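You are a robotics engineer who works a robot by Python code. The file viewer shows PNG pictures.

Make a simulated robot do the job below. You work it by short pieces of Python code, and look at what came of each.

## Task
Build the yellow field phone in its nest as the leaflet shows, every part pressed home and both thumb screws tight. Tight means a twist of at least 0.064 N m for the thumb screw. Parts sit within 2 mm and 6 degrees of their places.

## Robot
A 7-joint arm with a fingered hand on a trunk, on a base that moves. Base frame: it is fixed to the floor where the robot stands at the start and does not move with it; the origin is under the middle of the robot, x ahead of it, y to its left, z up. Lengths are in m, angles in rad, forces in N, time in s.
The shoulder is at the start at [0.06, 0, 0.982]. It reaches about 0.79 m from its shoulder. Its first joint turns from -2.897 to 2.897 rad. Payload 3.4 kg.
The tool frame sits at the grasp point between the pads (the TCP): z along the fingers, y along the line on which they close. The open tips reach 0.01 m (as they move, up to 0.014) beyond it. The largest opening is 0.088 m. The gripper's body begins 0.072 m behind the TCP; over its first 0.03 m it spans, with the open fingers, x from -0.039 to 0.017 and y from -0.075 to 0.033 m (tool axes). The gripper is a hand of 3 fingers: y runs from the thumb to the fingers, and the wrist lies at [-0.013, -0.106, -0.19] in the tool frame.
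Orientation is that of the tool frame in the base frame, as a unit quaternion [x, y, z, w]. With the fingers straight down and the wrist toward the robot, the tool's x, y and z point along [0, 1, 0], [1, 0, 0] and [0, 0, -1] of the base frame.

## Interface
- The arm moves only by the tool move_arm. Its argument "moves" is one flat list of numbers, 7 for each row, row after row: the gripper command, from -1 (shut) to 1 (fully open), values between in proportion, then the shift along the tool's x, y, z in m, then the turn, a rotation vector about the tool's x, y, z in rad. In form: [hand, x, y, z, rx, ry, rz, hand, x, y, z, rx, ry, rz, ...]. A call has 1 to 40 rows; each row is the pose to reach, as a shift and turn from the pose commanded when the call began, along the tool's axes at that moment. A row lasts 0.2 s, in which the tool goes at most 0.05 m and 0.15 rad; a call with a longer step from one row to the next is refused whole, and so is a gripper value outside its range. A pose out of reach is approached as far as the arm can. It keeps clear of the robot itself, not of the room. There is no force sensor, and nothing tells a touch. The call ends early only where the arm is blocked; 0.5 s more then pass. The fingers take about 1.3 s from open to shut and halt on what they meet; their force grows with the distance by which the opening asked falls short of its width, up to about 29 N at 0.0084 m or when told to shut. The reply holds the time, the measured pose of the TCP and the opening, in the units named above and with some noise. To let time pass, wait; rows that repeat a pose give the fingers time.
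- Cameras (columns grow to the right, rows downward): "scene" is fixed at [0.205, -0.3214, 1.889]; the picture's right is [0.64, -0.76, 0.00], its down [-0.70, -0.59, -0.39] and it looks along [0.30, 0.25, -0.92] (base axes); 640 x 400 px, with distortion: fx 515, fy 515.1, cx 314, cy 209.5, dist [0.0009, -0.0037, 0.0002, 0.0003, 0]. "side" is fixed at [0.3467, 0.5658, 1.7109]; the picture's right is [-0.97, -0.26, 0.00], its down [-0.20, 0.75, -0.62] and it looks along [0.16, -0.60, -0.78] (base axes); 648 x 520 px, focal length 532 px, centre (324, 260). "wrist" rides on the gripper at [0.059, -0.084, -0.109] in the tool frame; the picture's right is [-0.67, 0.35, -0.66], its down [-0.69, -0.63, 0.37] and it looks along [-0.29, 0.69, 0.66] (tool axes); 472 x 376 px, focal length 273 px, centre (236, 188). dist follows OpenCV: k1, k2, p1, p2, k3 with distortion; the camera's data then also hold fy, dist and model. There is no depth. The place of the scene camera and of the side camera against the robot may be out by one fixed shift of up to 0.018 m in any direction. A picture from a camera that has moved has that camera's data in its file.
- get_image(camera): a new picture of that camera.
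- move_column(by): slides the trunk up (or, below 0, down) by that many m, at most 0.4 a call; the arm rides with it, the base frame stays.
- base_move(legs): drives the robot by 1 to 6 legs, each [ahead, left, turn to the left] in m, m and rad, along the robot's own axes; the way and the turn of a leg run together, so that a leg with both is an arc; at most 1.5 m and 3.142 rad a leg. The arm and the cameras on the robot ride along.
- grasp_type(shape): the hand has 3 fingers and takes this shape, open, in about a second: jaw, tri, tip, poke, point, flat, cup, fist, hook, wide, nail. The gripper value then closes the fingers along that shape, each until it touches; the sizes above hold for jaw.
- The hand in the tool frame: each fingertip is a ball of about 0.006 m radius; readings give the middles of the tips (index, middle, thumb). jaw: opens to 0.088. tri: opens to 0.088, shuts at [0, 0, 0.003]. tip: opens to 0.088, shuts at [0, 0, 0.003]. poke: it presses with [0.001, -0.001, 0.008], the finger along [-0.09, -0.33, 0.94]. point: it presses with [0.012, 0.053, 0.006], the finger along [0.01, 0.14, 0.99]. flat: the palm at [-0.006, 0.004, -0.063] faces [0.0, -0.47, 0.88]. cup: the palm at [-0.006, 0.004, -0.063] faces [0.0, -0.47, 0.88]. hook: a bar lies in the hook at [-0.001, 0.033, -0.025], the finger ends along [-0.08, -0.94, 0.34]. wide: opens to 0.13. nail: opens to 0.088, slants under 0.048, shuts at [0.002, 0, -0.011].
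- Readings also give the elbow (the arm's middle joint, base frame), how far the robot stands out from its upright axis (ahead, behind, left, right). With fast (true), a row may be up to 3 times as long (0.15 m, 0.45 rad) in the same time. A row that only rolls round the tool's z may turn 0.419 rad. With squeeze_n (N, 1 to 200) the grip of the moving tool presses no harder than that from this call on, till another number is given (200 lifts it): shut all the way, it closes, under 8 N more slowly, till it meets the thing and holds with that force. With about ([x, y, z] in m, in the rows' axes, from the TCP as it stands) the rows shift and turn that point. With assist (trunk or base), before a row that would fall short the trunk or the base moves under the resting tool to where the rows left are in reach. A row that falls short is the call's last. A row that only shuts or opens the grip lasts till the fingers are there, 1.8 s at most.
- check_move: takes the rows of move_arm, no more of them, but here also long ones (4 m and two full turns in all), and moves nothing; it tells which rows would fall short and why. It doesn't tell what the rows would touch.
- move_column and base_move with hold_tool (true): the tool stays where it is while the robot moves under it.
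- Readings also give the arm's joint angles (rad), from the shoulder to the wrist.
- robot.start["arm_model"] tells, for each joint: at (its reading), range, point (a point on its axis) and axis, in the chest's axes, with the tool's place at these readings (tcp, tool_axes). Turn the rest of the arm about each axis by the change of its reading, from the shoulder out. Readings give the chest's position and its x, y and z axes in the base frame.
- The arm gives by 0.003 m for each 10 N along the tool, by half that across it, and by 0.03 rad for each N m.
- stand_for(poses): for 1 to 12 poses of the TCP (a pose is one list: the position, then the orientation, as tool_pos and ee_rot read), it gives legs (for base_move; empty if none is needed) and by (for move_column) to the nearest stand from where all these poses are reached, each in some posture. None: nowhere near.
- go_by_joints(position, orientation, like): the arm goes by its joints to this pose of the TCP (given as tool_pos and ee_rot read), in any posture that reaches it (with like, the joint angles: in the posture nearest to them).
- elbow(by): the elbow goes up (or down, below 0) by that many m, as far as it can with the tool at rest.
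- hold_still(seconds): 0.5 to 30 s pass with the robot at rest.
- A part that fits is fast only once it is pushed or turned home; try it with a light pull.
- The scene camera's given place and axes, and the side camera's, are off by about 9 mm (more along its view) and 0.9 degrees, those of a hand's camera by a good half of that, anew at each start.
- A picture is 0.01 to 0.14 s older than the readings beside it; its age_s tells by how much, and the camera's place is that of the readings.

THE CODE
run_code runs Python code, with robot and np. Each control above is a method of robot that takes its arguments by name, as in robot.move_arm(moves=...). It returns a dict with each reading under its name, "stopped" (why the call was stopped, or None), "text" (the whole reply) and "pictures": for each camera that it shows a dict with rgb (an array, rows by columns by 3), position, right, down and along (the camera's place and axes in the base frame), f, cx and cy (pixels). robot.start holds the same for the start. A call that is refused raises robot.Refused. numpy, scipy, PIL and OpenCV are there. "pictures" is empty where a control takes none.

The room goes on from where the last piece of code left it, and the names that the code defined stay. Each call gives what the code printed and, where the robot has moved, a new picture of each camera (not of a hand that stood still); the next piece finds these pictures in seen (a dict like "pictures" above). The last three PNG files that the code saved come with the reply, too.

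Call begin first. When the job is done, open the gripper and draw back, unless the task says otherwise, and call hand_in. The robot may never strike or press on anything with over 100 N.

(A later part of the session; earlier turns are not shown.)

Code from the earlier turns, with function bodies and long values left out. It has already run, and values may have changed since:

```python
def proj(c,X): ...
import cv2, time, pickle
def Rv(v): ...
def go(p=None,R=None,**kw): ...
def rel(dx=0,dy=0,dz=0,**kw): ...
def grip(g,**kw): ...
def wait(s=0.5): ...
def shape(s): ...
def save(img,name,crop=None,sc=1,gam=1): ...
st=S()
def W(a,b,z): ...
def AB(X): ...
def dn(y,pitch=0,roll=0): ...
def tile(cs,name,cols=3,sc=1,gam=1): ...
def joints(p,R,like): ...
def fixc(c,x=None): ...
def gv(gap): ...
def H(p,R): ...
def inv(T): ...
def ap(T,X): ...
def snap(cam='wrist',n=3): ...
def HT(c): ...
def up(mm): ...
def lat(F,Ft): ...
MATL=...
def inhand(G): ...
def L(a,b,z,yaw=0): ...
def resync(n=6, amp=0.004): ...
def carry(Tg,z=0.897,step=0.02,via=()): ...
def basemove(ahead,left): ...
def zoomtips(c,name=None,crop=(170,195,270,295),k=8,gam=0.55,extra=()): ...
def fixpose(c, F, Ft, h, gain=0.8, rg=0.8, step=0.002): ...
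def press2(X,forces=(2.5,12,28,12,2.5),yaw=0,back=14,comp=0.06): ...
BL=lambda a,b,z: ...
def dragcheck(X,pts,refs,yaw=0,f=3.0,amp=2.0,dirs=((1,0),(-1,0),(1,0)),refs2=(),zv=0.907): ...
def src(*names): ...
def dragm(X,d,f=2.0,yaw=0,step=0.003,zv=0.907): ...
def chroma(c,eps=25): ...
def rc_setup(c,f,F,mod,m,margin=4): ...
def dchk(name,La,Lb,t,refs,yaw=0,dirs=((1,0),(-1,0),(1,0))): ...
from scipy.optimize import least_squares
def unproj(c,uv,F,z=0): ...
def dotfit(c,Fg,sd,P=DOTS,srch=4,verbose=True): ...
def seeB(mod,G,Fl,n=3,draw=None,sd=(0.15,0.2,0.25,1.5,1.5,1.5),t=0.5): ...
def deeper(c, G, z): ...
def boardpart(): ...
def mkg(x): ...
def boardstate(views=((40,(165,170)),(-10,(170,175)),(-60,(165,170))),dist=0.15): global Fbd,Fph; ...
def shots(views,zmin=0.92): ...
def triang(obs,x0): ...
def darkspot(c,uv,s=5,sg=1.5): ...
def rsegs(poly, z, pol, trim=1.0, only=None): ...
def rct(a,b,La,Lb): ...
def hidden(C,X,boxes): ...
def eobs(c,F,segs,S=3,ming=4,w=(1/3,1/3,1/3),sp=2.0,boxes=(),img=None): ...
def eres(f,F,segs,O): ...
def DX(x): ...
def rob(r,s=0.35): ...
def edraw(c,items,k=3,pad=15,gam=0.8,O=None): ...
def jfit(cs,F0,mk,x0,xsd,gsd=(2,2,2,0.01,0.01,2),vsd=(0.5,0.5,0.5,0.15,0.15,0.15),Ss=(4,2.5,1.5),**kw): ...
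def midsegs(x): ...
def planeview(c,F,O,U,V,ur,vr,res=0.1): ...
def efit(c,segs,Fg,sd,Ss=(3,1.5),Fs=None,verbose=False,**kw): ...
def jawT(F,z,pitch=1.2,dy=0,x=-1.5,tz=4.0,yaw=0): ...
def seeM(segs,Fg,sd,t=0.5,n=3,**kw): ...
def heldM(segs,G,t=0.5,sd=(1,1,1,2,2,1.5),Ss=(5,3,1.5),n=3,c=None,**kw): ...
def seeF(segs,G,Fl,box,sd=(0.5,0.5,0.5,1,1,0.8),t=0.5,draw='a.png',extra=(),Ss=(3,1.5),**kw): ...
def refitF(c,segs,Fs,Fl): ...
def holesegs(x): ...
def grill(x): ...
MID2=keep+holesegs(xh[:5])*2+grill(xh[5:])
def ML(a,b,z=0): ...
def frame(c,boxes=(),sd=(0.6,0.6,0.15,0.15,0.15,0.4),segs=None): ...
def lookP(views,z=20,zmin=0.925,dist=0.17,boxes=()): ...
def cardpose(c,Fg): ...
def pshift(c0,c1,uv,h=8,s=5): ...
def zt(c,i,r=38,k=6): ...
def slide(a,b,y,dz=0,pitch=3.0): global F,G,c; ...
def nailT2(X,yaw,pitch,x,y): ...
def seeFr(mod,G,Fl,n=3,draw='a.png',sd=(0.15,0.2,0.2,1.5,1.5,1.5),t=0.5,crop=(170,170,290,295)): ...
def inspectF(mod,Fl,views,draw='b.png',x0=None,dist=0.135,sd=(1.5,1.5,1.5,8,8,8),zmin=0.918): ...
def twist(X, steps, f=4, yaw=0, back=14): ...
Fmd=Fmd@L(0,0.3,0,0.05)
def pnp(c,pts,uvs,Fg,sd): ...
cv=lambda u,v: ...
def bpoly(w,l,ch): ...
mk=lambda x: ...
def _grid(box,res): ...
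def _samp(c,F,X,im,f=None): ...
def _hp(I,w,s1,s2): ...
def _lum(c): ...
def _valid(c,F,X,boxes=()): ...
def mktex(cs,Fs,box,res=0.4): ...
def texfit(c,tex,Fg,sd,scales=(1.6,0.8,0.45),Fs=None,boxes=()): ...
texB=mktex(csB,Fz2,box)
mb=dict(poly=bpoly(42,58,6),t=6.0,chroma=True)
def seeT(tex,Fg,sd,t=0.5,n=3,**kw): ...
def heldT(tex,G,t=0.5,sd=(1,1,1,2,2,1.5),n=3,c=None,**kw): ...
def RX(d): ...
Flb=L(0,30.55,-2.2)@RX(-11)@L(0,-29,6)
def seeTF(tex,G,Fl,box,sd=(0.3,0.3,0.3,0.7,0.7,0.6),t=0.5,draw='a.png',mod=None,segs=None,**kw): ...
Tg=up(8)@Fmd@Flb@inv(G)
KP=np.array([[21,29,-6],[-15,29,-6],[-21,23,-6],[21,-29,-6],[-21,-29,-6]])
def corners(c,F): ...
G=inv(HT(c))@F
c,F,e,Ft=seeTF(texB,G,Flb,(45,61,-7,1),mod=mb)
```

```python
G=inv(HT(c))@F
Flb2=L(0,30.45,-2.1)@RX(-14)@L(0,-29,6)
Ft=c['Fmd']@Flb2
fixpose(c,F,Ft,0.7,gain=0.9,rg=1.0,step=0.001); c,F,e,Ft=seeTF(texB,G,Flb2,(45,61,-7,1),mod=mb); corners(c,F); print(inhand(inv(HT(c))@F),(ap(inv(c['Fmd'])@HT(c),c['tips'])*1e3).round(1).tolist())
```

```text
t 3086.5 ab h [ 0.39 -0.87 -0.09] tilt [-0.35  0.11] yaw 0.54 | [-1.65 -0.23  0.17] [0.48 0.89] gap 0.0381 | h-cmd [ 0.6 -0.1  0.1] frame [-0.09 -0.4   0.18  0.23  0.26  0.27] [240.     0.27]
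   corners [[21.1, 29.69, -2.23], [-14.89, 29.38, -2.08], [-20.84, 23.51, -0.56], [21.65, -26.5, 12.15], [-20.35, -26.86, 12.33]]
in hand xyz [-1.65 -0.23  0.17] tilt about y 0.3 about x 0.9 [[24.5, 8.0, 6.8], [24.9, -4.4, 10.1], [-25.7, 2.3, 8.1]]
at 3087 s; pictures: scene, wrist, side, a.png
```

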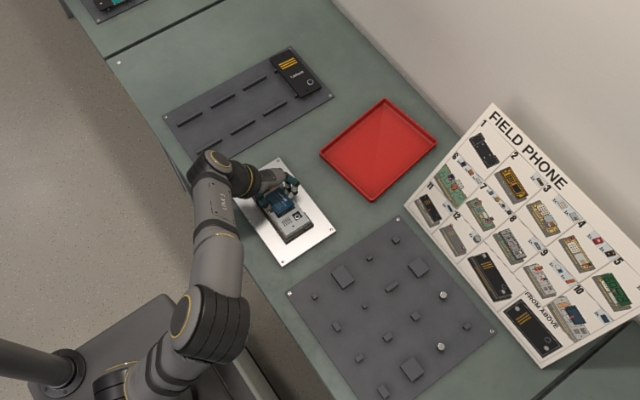

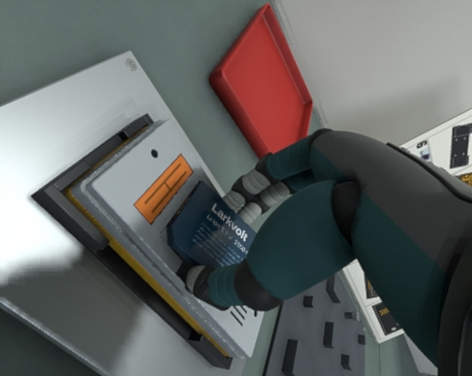

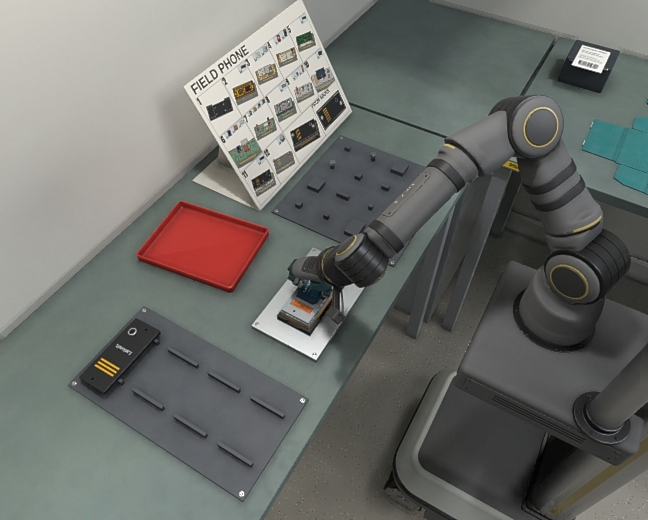

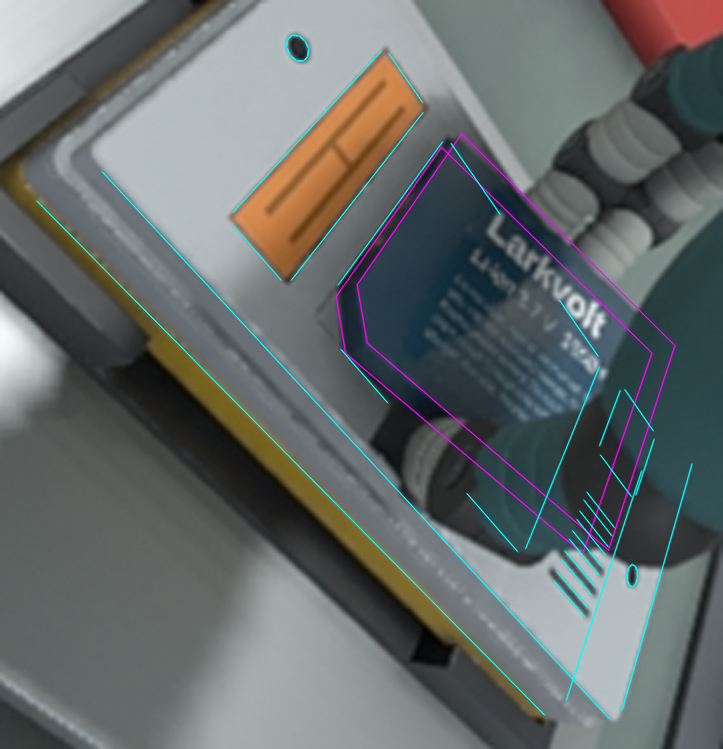

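```python
G=inv(HT(c))@F
fixpose(c,F,Ft@L(0,-0.3,0),0.1,gain=0.8,rg=0.9,step=0.001); c,F,e,Ft=seeTF(texB,G,Flb2,(45,61,-7,1),mod=mb); corners(c,F); G=inv(HT(c))@F
if abs(e[0])<0.35 and abs(e[5])<0.4:
    grip(gv(0.046),squeeze_n=200); wait(0.5); c=snap(n=2)
    frame(c,boxes=[(Fmd@L(0,2,0),45,61,-7,4)]); F=texfit(c,texB,c['Fmd']@L(0,2,0),(1,1.5,3,5,3,1.5)); print(lat(F,c['Fmd']@L(0,2,0)).round(2),st.fq); corners(c,F)
    save(edraw(c,[(F,rsegs(mb['poly'],0,0,0),(255,0,255)),(c['Fmd'],MID2,(0,255,255))],k=3.3,pad=10),'a.png')
```

```text
t 3087.7 ab h [ 0.26 -0.63  0.11] tilt [0.17 0.04] yaw 0.77 | [-1.91 -0.21  0.18] [0.47 0.89] gap 0.0377 | h-cmd [ 0.8 -0.1  0.1] frame [-0.09 -0.45  0.13  0.28  0.27  0.19] [239.     0.33]
   corners [[20.87, 30.17, -1.85], [-15.13, 29.71, -1.7], [-21.05, 23.81, -0.25], [21.64, -26.14, 12.02], [-20.35, -26.68, 12.19]]
at 3088 s; pictures: scene, wrist, side, a.png
```

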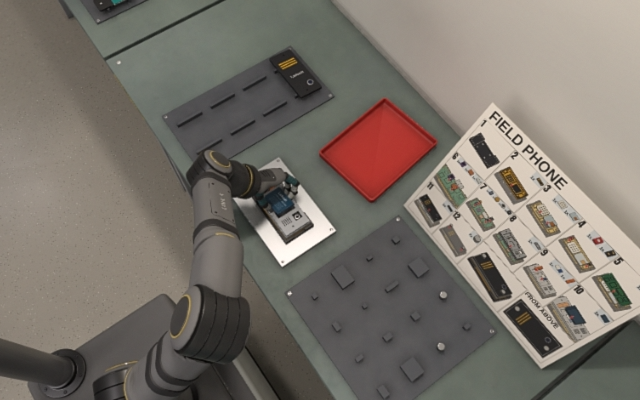

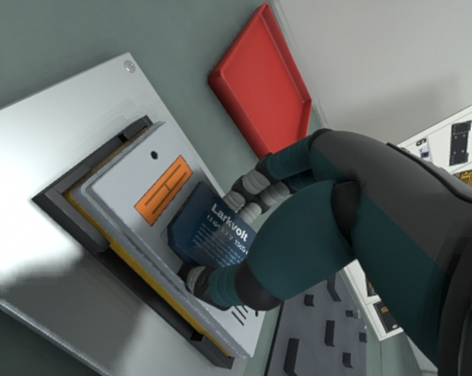

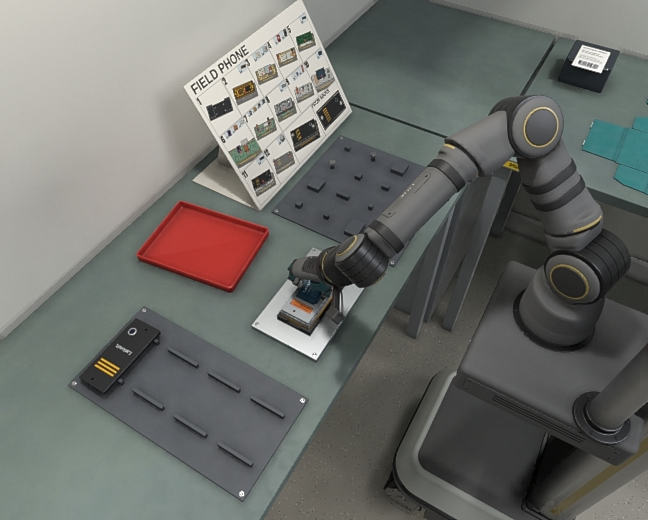

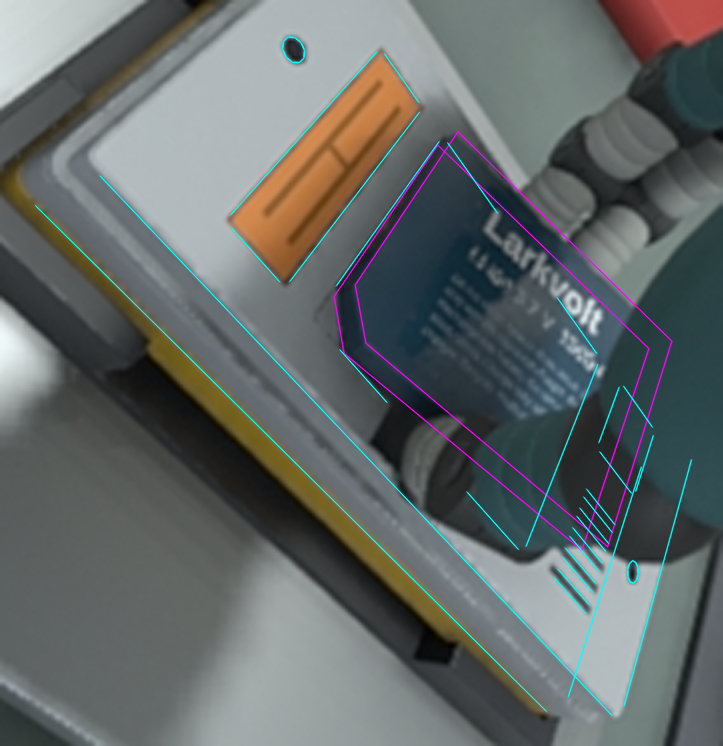

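```python
go(c['cp']+[0,0,0.0007],step=0.001); c,F,e,Ft=seeTF(texB,G,Flb2,(45,61,-7,1),mod=mb); corners(c,F); G=inv(HT(c))@F
zoomtips(c,'c.png',crop=(140,170,260,310),k=7,gam=0.55)
```

```text
t 3088.5 ab h [ 0.31 -0.67  0.07] tilt [ 0.27 -0.  ] yaw 0.91 | [-1.96 -0.17  0.23] [0.47 0.89] gap 0.0377 | h-cmd [ 0.8 -0.  -0.6] frame [-0.13 -0.38  0.15  0.26  0.28  0.17] [239.    0.3]
   corners [[20.85, 30.2, -1.82], [-15.15, 29.65, -1.69], [-21.05, 23.73, -0.24], [21.77, -26.13, 11.95], [-20.22, -26.78, 12.11]]
at 3089 s; pictures: scene, wrist, side, a.png, c.png
```

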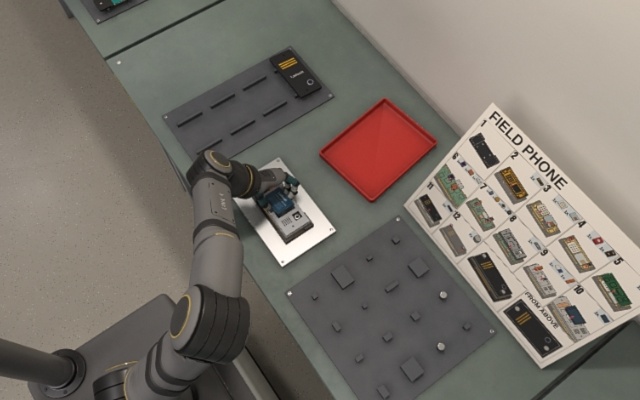

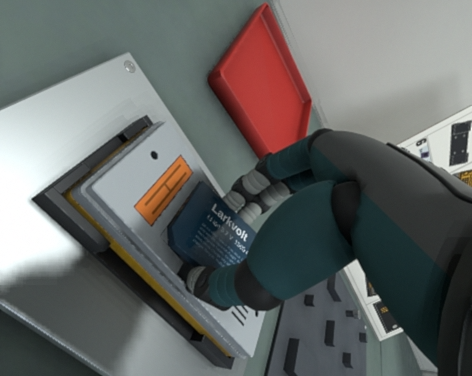

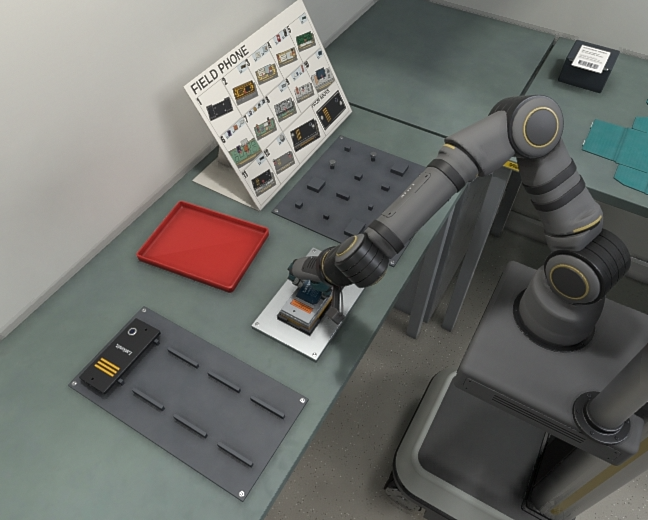

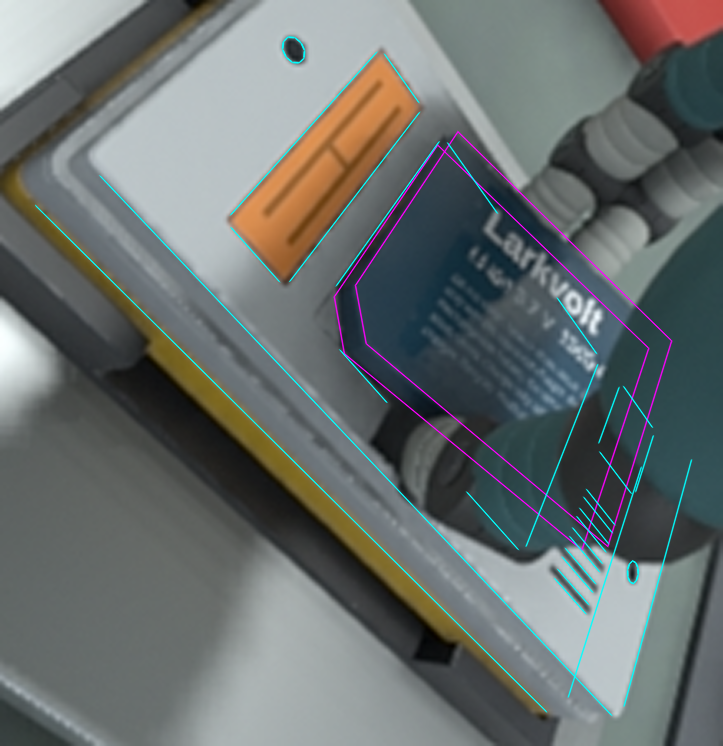

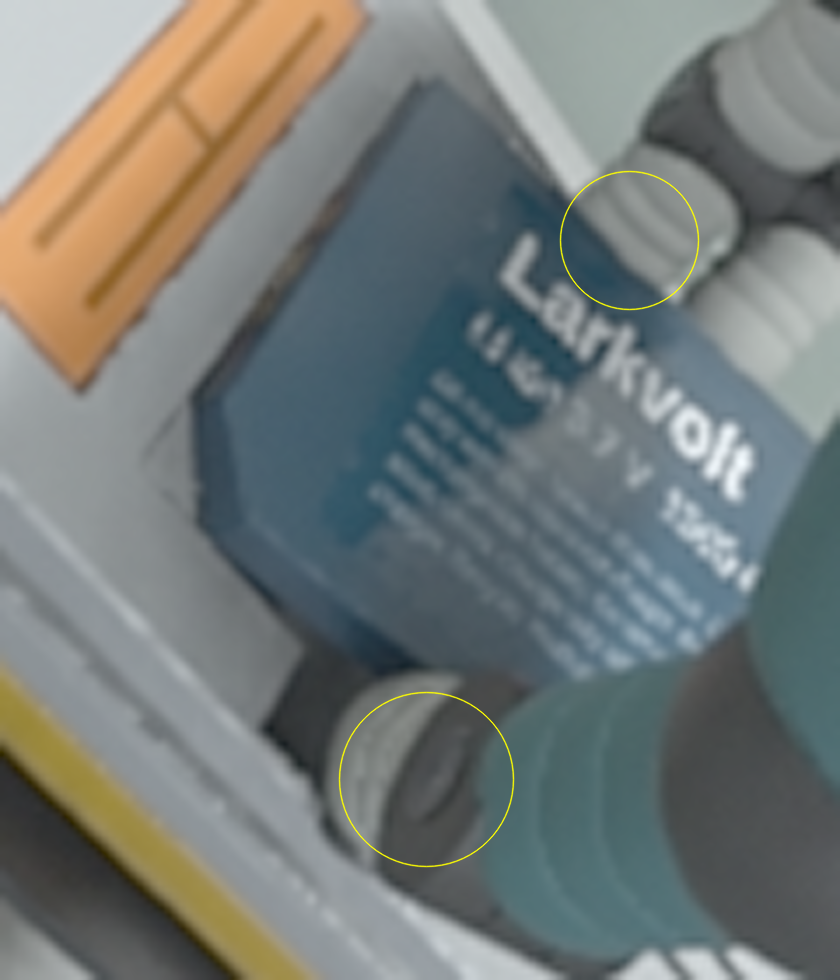

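```python
fixpose(c,F,Ft@L(0,-1.1,0),0.0,gain=0.9,rg=0.9,step=0.001); c,F,e,Ft=seeTF(texB,G,Flb2,(45,61,-7,1),mod=mb); corners(c,F); G=inv(HT(c))@F
if abs(e[0])<0.45 and abs(e[5])<0.55:
    grip(gv(0.046),squeeze_n=200); wait(0.5); c=snap(n=2)
    frame(c,boxes=[(Fmd@L(0,2,0),45,61,-7,4)]); F=texfit(c,texB,c['Fmd']@L(0,2,0),(1,1.5,3,5,3,1.5)); print(lat(F,c['Fmd']@L(0,2,0)).round(2),st.fq); corners(c,F)
    save(edraw(c,[(F,rsegs(mb['poly'],0,0,0),(255,0,255)),(c['Fmd'],MID2,(0,255,255))],k=3.3,pad=10),'a.png')
```

```text
t 3089.9 ab h [-0.31 -0.94  0.07] tilt [ 0.34 -0.5 ] yaw -1.87 | [-1.2  -0.36  0.59] [0.47 0.91] gap 0.0376 | h-cmd [0.7 0.2 0. ] frame [-0.06  0.3   0.17  0.18  0.24  0.16] [231.    0.3]
   corners [[21.68, 28.99, -1.3], [-14.3, 30.06, -1.88], [-20.49, 24.41, -0.57], [19.79, -27.34, 12.39], [-22.19, -26.09, 11.7]]
at 3090 s; pictures: scene, wrist, side, a.png
```

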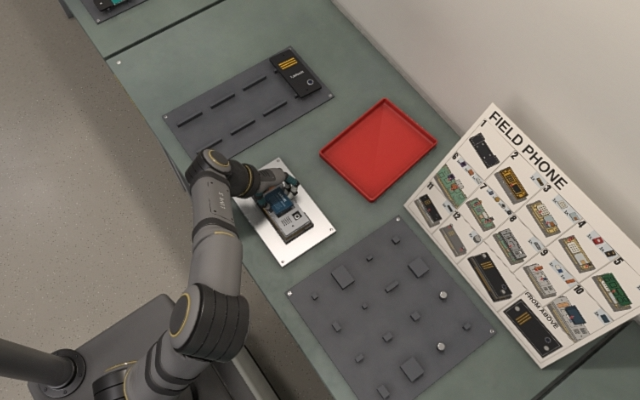

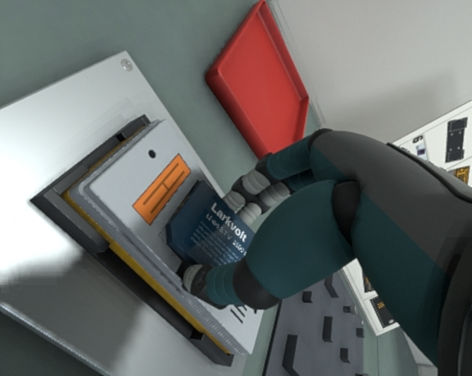

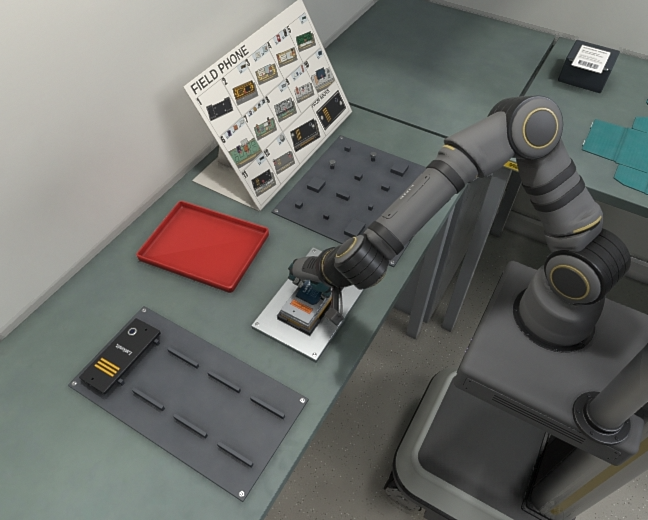

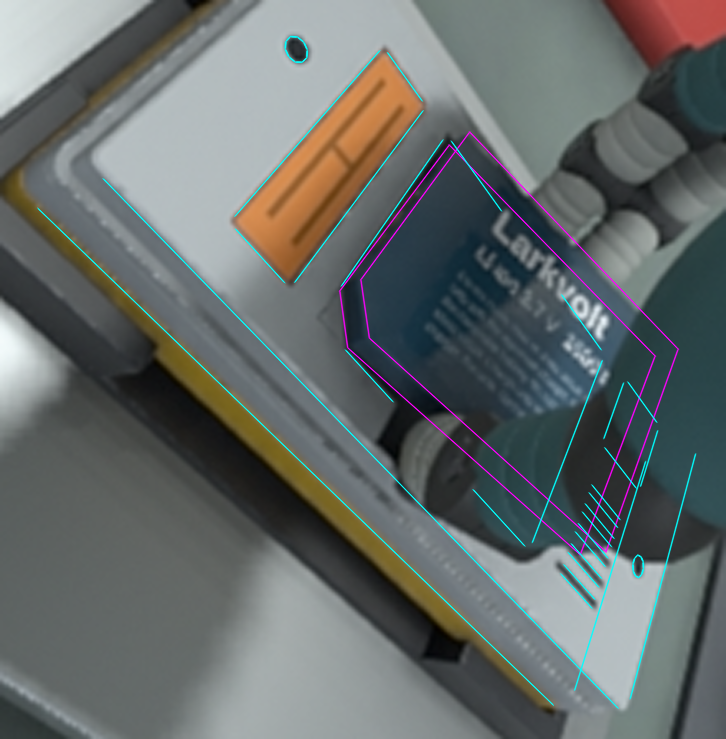

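```python
fixpose(c,F,Ft@L(0,-0.9,0),0.0,gain=0.8,rg=0.9,step=0.001); c,F,e,Ft=seeTF(texB,G,Flb2,(45,61,-7,1),mod=mb); corners(c,F); G=inv(HT(c))@F
def dropB():
    grip(gv(0.046),squeeze_n=200); wait(0.5); c=snap(n=2)
    frame(c,boxes=[(Fmd@L(0,2,0),45,61,-7,4)]); F=texfit(c,texB,c['Fmd']@L(0,2,0),(1,1.5,3,5,3,1.5)); print(lat(F,c['Fmd']@L(0,2,0)).round(2),st.fq); corners(c,F)
    save(edraw(c,[(F,rsegs(mb['poly'],0,0,0),(255,0,255)),(c['Fmd'],MID2,(0,255,255))],k=3.3,pad=10),'a.png'); return c,F
if abs(e[0])<0.45 and abs(e[5])<0.55: c,F=dropB()
```

```text
t 3091.2 ab h [-0.07 -1.11 -0.85] tilt [ 0.08 -0.58] yaw -0.28 | [-0.95 -0.58  0.75] [0.48 0.91] gap 0.0374 | h-cmd [ 0.8 -0.4 -0.6] frame [-0.12  0.31  0.11  0.26  0.26  0.22] [242.     0.31]
   corners [[21.14, 29.14, -2.39], [-14.86, 29.22, -2.79], [-20.89, 23.41, -1.41], [20.85, -27.16, 11.56], [-21.15, -27.06, 11.1]]
[ 1.02 -0.78 -0.52 -0.02 -0.6  -0.04] (np.float64(0.68), np.float64(0.91))
   corners [[22.1, 30.21, -6.31], [-13.9, 30.23, -6.69], [-19.91, 24.23, -6.75], [22.06, -27.79, -6.29], [-19.94, -27.77, -6.73]]
at 3093 s; pictures: scene, wrist, side, a.png
```

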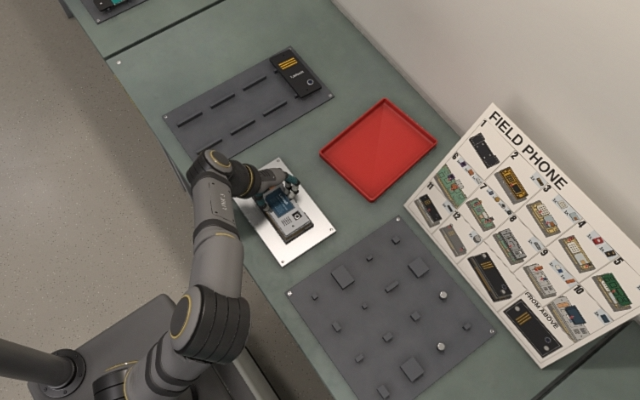

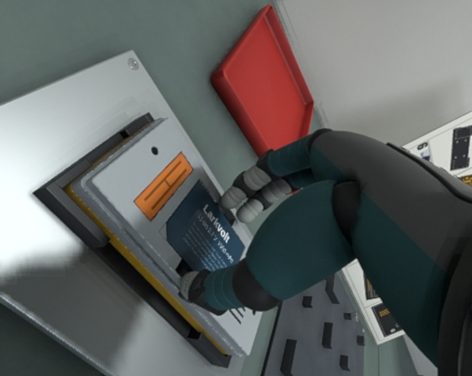

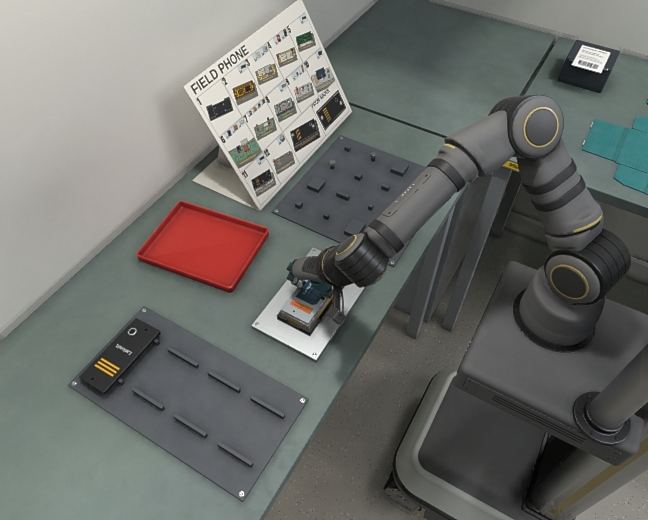

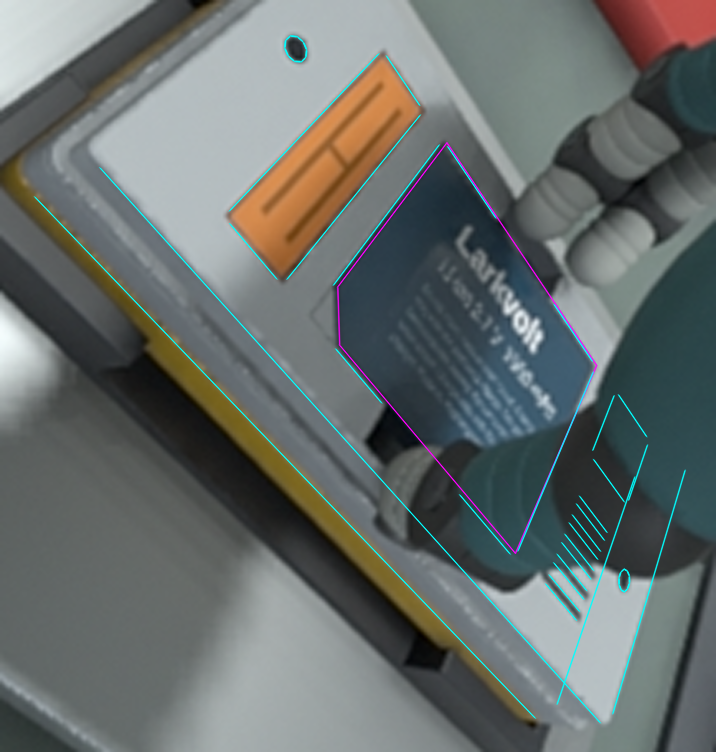

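```python
rel(dz=0.01,step=0.004); go(np.r_[st.p[:2],0.93],dn(0)); shape('poke'); grip(-1,squeeze_n=200)
def inspectT(tex,Fl,views,box,sd=(1,1,1.5,3,3,1.5),segs=None,dist=0.135,zmin=0.92):
    X=(Fmd@Fl)[:3,3]; cs=shots([(X,y,(165,170),dist) for y in views],zmin); out=[]
    for c in cs:
        frame(c,boxes=[(Fmd@Fl,)+tuple(box)],segs=segs); F=texfit(c,tex,c['Fmd']@Fl,sd); c['F']=F; out.append(lat(F,c['Fmd']@Fl)); print('  ',out[-1].round(2),np.round(st.fq,2),'frame',lat(c['Fmd'],Fmd)[[0,1,2,5]].round(2))
    print('  mean',np.mean(out,0).round(2)); return cs
cs=inspectT(texB,L(0,2,0),(70,0,-70),(40,56,-6,0.5))
o=press2(ML(0,2,0.8),forces=(2.5,12,30,10),back=18,comp=0.0)
cs=inspectT(texB,L(0,2,0),(-70,0,70),(40,56,-6,0.5))
```

```text
skip -70 would fall short: row 11, 12 (row 11: joint 1, 6 at its end (1 is at the shoulder); short by 0.007 m
   [ 0.56 -0.21 -0.34  0.1  -0.9   0.02] [1.   0.96] frame [-0.11 -0.08  0.07  0.08]
   [ 0.65 -0.56 -0.09  0.36 -0.42  0.36] [1.   0.95] frame [ 0.07  0.19  0.11 -0.01]
  mean [ 0.6  -0.38 -0.22  0.23 -0.66  0.19]
  tip [ 0.02  2.93 23.15] force 0.1 [ 2.5 -0.8  2.2]
  tip [ 0.04  2.46 23.12] force 9.5 [ 2.5 -0.8  2.2]
  tip [ 0.42  2.47 22.75] force 26.2 [ 2.5 -0.8  2.2]
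  tip [-0.63  3.17 24.23] force 11.2 [1.  1.9 2.9]
skip -70 would fall short: row 10, 11, 12 (row 10: joint 1, 6 at its end (1 is at the shoulder); short by 0.0
   [ 0.49 -0.38 -0.01  0.26 -0.37  0.26] [1.   0.95] frame [ 0.08  0.25  0.11 -0.  ]
   [ 0.4   0.01 -0.36  0.22 -0.69  0.11] [1.   0.96] frame [-0.09  0.04 -0.03  0.07]
  mean [ 0.44 -0.19 -0.19  0.24 -0.53  0.18]
at 3120 s; pictures: scene, wrist, side
```

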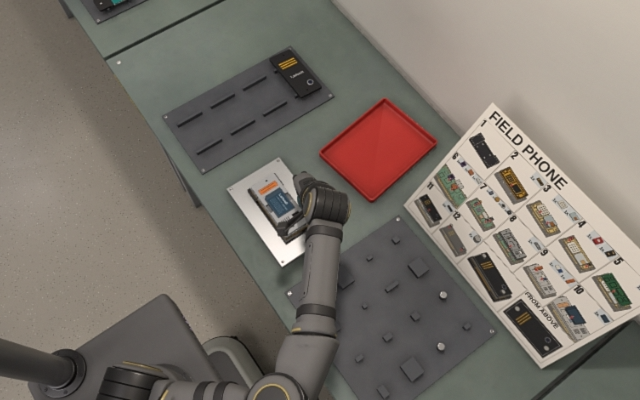

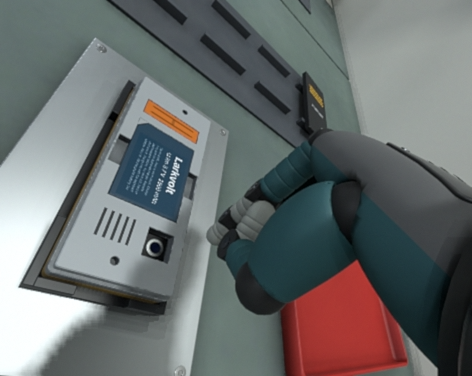

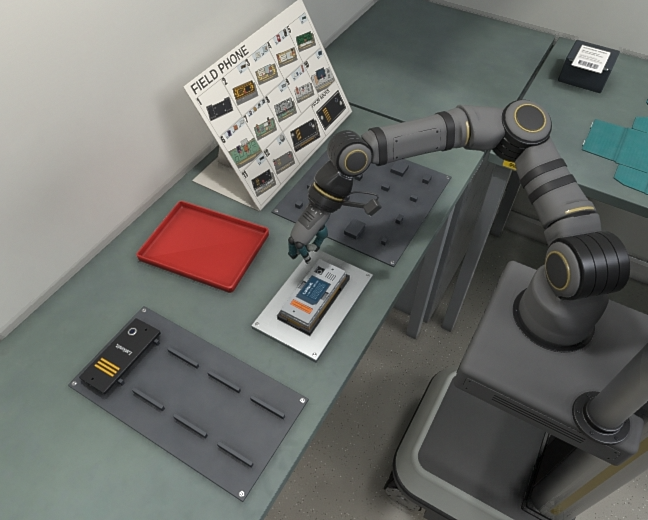

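```python
go(np.r_[st.p[:2],0.92],dn(0))
pts=[ML(12,12,0),ML(12,0,0),ML(12,-8,0),ML(6,-15,0),ML(5,10,0)]
refs=[ML(6,60,0),ML(21.3,50,0),ML(-21.3,38,0),ML(-14,-40,0)]
sh=dragcheck(ML(0,2,0.6),pts,refs,dirs=((-1,0.7),(1,-0.7),(-1,0.7),(1,-0.7)),zv=0.915,amp=2.3)
```

```text
tip [-2.21  3.66 23.93] force 3.8
  tip [ 2.8   1.48 23.45] force 2.2
  part [ 0.   -0.12] ref [-0.  -0.5] ref2 
  tip [-1.6   4.2  24.18] force 4.6
  part [-0.08 -0.07] ref [ 0.02 -0.04] ref2 
  tip [ 1.76  0.79 23.38] force 2.0
  part [ 0.01 -0.08] ref [-0.05 -0.06] ref2
at 3159 s; pictures: scene, wrist, side
```

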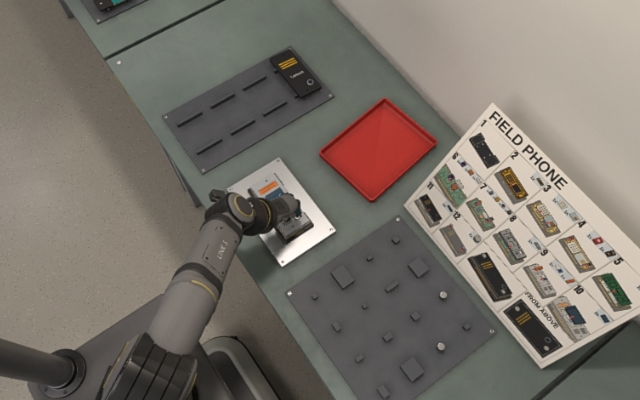

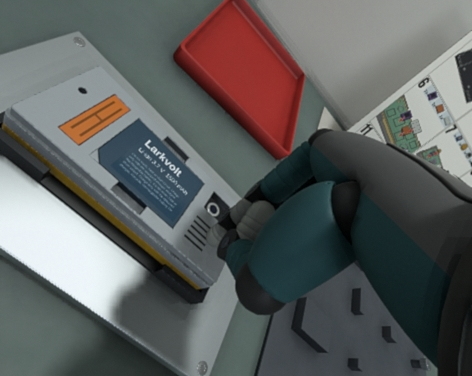

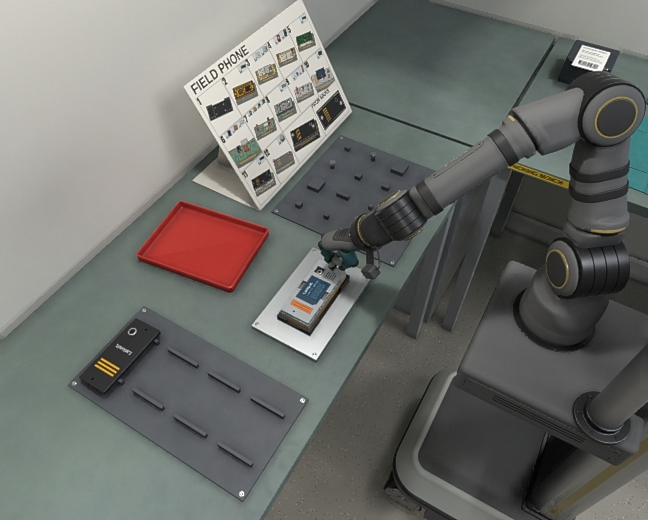

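```python
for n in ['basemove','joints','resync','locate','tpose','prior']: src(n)
go(np.r_[st.p[:2],0.965],dn(0))
p=st.p.copy(); go(np.r_[(W(520,40,0)/1e3)[:2],0.965],dn(0))
r=basemove(0.035,0.305); print(st.last['text'][:900])
```

```text
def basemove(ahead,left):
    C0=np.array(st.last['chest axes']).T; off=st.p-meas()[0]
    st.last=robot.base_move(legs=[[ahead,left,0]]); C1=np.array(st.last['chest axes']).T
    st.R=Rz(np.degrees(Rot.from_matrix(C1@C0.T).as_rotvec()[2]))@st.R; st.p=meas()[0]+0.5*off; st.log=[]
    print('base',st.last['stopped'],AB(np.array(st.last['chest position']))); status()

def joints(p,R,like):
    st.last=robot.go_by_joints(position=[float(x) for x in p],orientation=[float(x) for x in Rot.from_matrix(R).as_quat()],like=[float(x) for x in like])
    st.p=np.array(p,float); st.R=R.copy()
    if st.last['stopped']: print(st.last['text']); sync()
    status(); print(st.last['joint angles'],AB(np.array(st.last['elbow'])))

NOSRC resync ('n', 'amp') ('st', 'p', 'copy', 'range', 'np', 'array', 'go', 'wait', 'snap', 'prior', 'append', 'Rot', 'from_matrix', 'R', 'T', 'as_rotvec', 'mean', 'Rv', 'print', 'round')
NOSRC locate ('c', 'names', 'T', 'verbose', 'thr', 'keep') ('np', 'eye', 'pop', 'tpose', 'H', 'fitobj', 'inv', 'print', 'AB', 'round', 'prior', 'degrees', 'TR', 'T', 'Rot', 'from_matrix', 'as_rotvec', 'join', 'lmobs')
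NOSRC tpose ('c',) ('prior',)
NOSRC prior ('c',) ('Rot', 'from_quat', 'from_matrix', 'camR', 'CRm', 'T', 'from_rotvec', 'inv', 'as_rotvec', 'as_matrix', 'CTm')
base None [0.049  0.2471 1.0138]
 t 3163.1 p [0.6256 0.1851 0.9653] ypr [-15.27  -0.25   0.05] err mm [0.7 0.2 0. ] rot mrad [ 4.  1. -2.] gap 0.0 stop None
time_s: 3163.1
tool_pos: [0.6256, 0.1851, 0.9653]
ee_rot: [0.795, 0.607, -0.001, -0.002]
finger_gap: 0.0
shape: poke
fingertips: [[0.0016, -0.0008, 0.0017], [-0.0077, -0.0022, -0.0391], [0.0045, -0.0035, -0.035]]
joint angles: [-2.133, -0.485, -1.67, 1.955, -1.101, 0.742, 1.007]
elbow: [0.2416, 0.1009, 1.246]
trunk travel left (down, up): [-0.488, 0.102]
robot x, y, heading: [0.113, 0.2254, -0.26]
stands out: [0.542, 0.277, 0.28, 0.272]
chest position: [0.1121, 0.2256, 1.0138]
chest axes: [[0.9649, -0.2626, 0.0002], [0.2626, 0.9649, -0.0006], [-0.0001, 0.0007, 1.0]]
at 3163 s; pictures: scene, wrist, side
```

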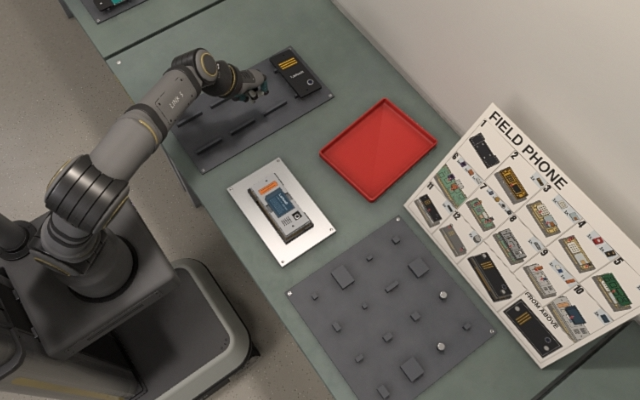

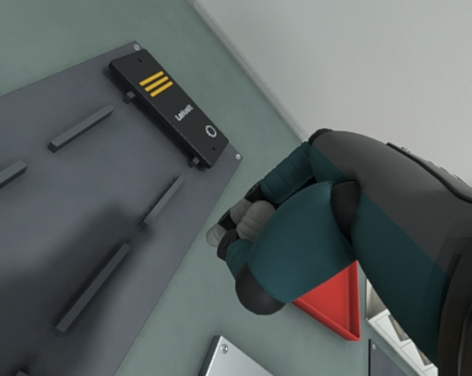

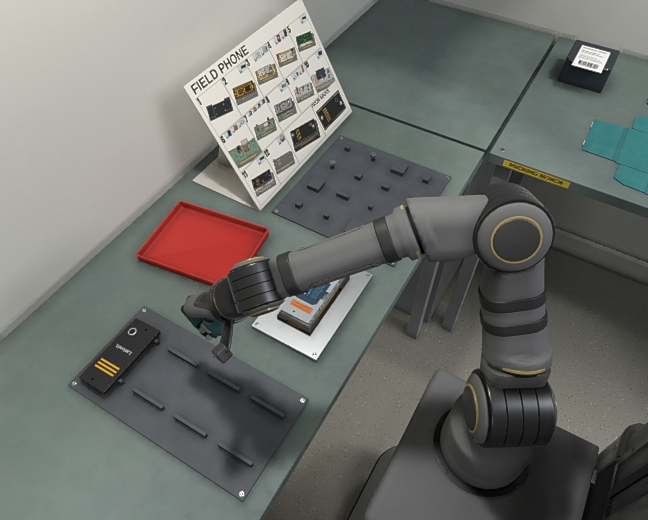

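```python
go(np.r_[st.p[:2],0.99],dn(0)); joints(np.r_[(W(600,340,0)/1e3)[:2],0.99],dn(0),[0,0.25,0,1.8,0,0.6,0]); resync()
Xc=W(711,415,870)/1e3
csC=shots([(Xc,20,(150,150),0.17),(Xc,-20,(140,150),0.17),(Xc,-55,(140,150),0.17)],zmin=0.925)
ims=[]
for c in csC:
    uv=proj(fixc(c),Xc[None])[0,:2].astype(int)
    im=np.clip(c['rgb'][max(0,uv[1]-125):uv[1]+125,max(0,uv[0]-125):uv[0]+125],0,255).astype(np.uint8)
    ims.append((255*(cv2.resize(im,None,fx=3,fy=3,interpolation=cv2.INTER_CUBIC)/255)**0.55).astype(np.uint8))
tile(ims,'b.png',cols=2)
```

```text
t 3167.0 p [0.669  0.1712 0.9896] ypr [-15.21   0.     0.  ] err mm [ 0.8  0.4 -0.4] rot mrad [0. 0. 0.] gap 0.0 stop None
[-0.241, 0.227, -0.042, 1.717, -0.208, 0.569, 0.34] [0.1983 0.2656 1.2621]
resync [-0.25 -0.29 -0.5 ] [-0.5 -0.7  0.5]
at 3181 s; pictures: scene, wrist, side, b.png
```

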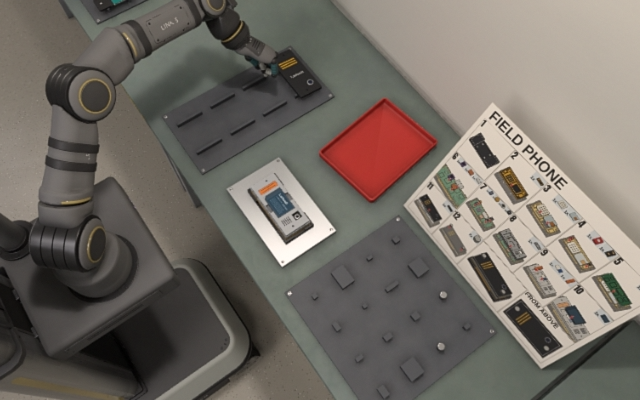

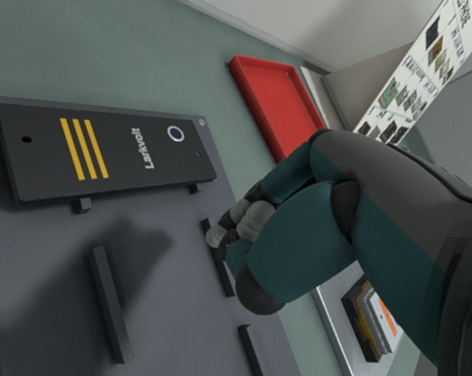

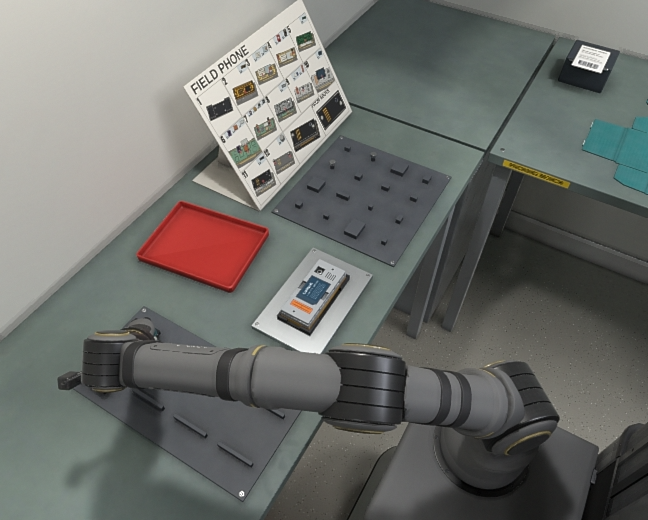

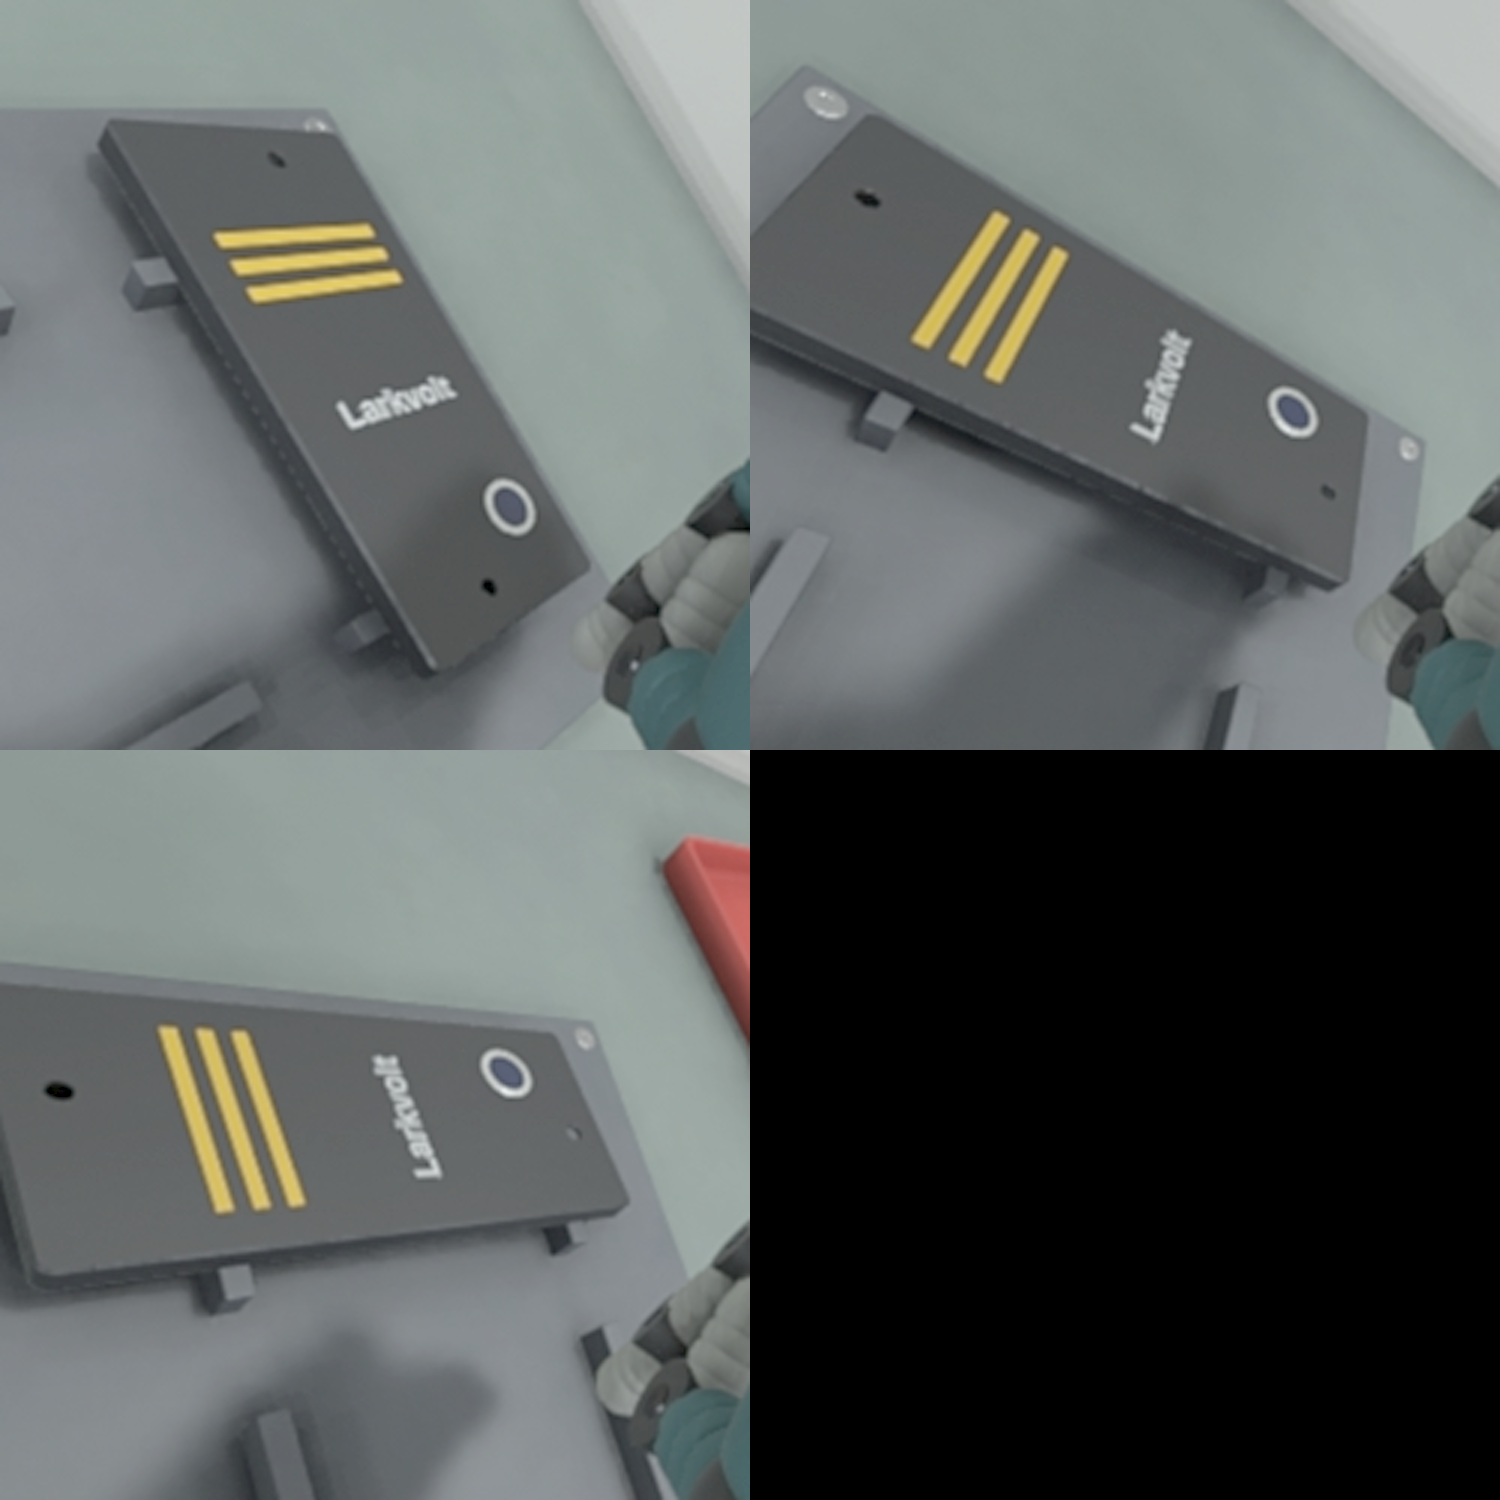

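```python
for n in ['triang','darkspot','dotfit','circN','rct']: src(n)
S0=robot.start['pictures']; ims=[]
for cam,(u,v) in (('scene',(295,72)),('side',(120,355))):
    for P in (S0[cam]['rgb'],seen[cam]['rgb']):
        ims.append(cv2.resize((255*(np.array(P[max(0,v-55):v+55,u-55:u+55],float)/255)**0.7).astype(np.uint8),None,fx=4,fy=4,interpolation=cv2.INTER_CUBIC))
tile(ims,'c.png',cols=4)
org=[]
for c in csC:
    uv=proj(fixc(c),Xc[None])[0,:2].astype(int); org.append(np.array([max(0,uv[0]-125),max(0,uv[1]-125)]))
off=[(0,0),(750,0),(0,750)]
P3={'hL':[(276,160),(867,198),(59,1091)],'hR':[(489,587),(1328,492),(573,1133)],'ring':[(510,507),(1293,413),(506,1073)],
 's1n':[(213,233),(910,342),(216,1214)],'s1f':[(370,223),(995,210),(158,1026)],'s3n':[(255,304),(1000,385),(307,1204)],'s3f':[(403,282),(1070,253),(248,1030)],
 'cRn':[(437,670),(1343,583),(630,1200)],'cRf':[(590,568),(1368,416),(554,1034)]}
def tri2(cs,uvs):
    fs=[fixc(c) for c in cs]; r=least_squares(lambda X:np.concatenate([proj(f,X[None])[0,:2]-u for f,u in zip(fs,uvs)]),Xc); return r.x,np.abs(r.fun).max()
PT={}
for k,v in P3.items():
    X,r=tri2(csC,[(np.array(p)-o+0.5)/3-0.5+og for p,o,og in zip(v,off,org)]); PT[k]=X; print(k,(AB(X)*1e3).round(1),round(r,2))
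```

```text
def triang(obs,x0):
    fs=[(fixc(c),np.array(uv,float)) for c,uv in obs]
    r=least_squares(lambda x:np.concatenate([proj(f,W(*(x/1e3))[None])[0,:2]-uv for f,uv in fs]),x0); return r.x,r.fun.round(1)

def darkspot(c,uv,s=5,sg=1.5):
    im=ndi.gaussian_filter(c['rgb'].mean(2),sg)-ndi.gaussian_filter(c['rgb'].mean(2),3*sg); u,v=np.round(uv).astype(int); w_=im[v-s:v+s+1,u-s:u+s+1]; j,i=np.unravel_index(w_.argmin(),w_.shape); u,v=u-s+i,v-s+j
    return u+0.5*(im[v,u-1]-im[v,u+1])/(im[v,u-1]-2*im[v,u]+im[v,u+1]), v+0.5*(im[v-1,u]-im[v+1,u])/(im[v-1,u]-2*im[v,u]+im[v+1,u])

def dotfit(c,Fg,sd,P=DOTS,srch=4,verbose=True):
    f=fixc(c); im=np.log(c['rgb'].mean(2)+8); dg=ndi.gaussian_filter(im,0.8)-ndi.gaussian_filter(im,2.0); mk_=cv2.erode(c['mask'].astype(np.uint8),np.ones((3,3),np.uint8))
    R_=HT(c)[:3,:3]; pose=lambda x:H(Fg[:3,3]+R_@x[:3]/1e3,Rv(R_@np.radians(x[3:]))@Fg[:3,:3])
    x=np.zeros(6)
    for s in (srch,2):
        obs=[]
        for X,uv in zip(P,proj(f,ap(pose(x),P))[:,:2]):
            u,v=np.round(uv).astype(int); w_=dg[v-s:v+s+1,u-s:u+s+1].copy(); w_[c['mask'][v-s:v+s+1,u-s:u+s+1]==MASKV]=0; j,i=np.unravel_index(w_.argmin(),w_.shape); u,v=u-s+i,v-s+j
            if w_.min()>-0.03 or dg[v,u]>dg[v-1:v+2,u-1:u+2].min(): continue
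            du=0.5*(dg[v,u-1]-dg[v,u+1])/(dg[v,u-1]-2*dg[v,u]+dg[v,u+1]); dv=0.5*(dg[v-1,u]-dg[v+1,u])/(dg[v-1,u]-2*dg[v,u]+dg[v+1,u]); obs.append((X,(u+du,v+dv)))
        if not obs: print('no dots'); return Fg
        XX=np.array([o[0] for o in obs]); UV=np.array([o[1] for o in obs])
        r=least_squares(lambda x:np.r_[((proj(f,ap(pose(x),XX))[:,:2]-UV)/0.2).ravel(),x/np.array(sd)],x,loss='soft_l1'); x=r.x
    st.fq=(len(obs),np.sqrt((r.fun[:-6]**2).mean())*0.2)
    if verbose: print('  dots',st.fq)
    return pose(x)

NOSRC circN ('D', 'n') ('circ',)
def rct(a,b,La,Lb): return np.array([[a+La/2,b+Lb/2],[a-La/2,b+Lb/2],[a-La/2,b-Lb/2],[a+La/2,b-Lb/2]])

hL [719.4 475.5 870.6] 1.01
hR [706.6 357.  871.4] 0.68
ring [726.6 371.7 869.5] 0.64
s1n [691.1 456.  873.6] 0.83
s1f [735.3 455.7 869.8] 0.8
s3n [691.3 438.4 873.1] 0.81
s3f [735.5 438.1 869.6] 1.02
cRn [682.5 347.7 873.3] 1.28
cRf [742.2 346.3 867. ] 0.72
at 3181 s; pictures: c.png
```

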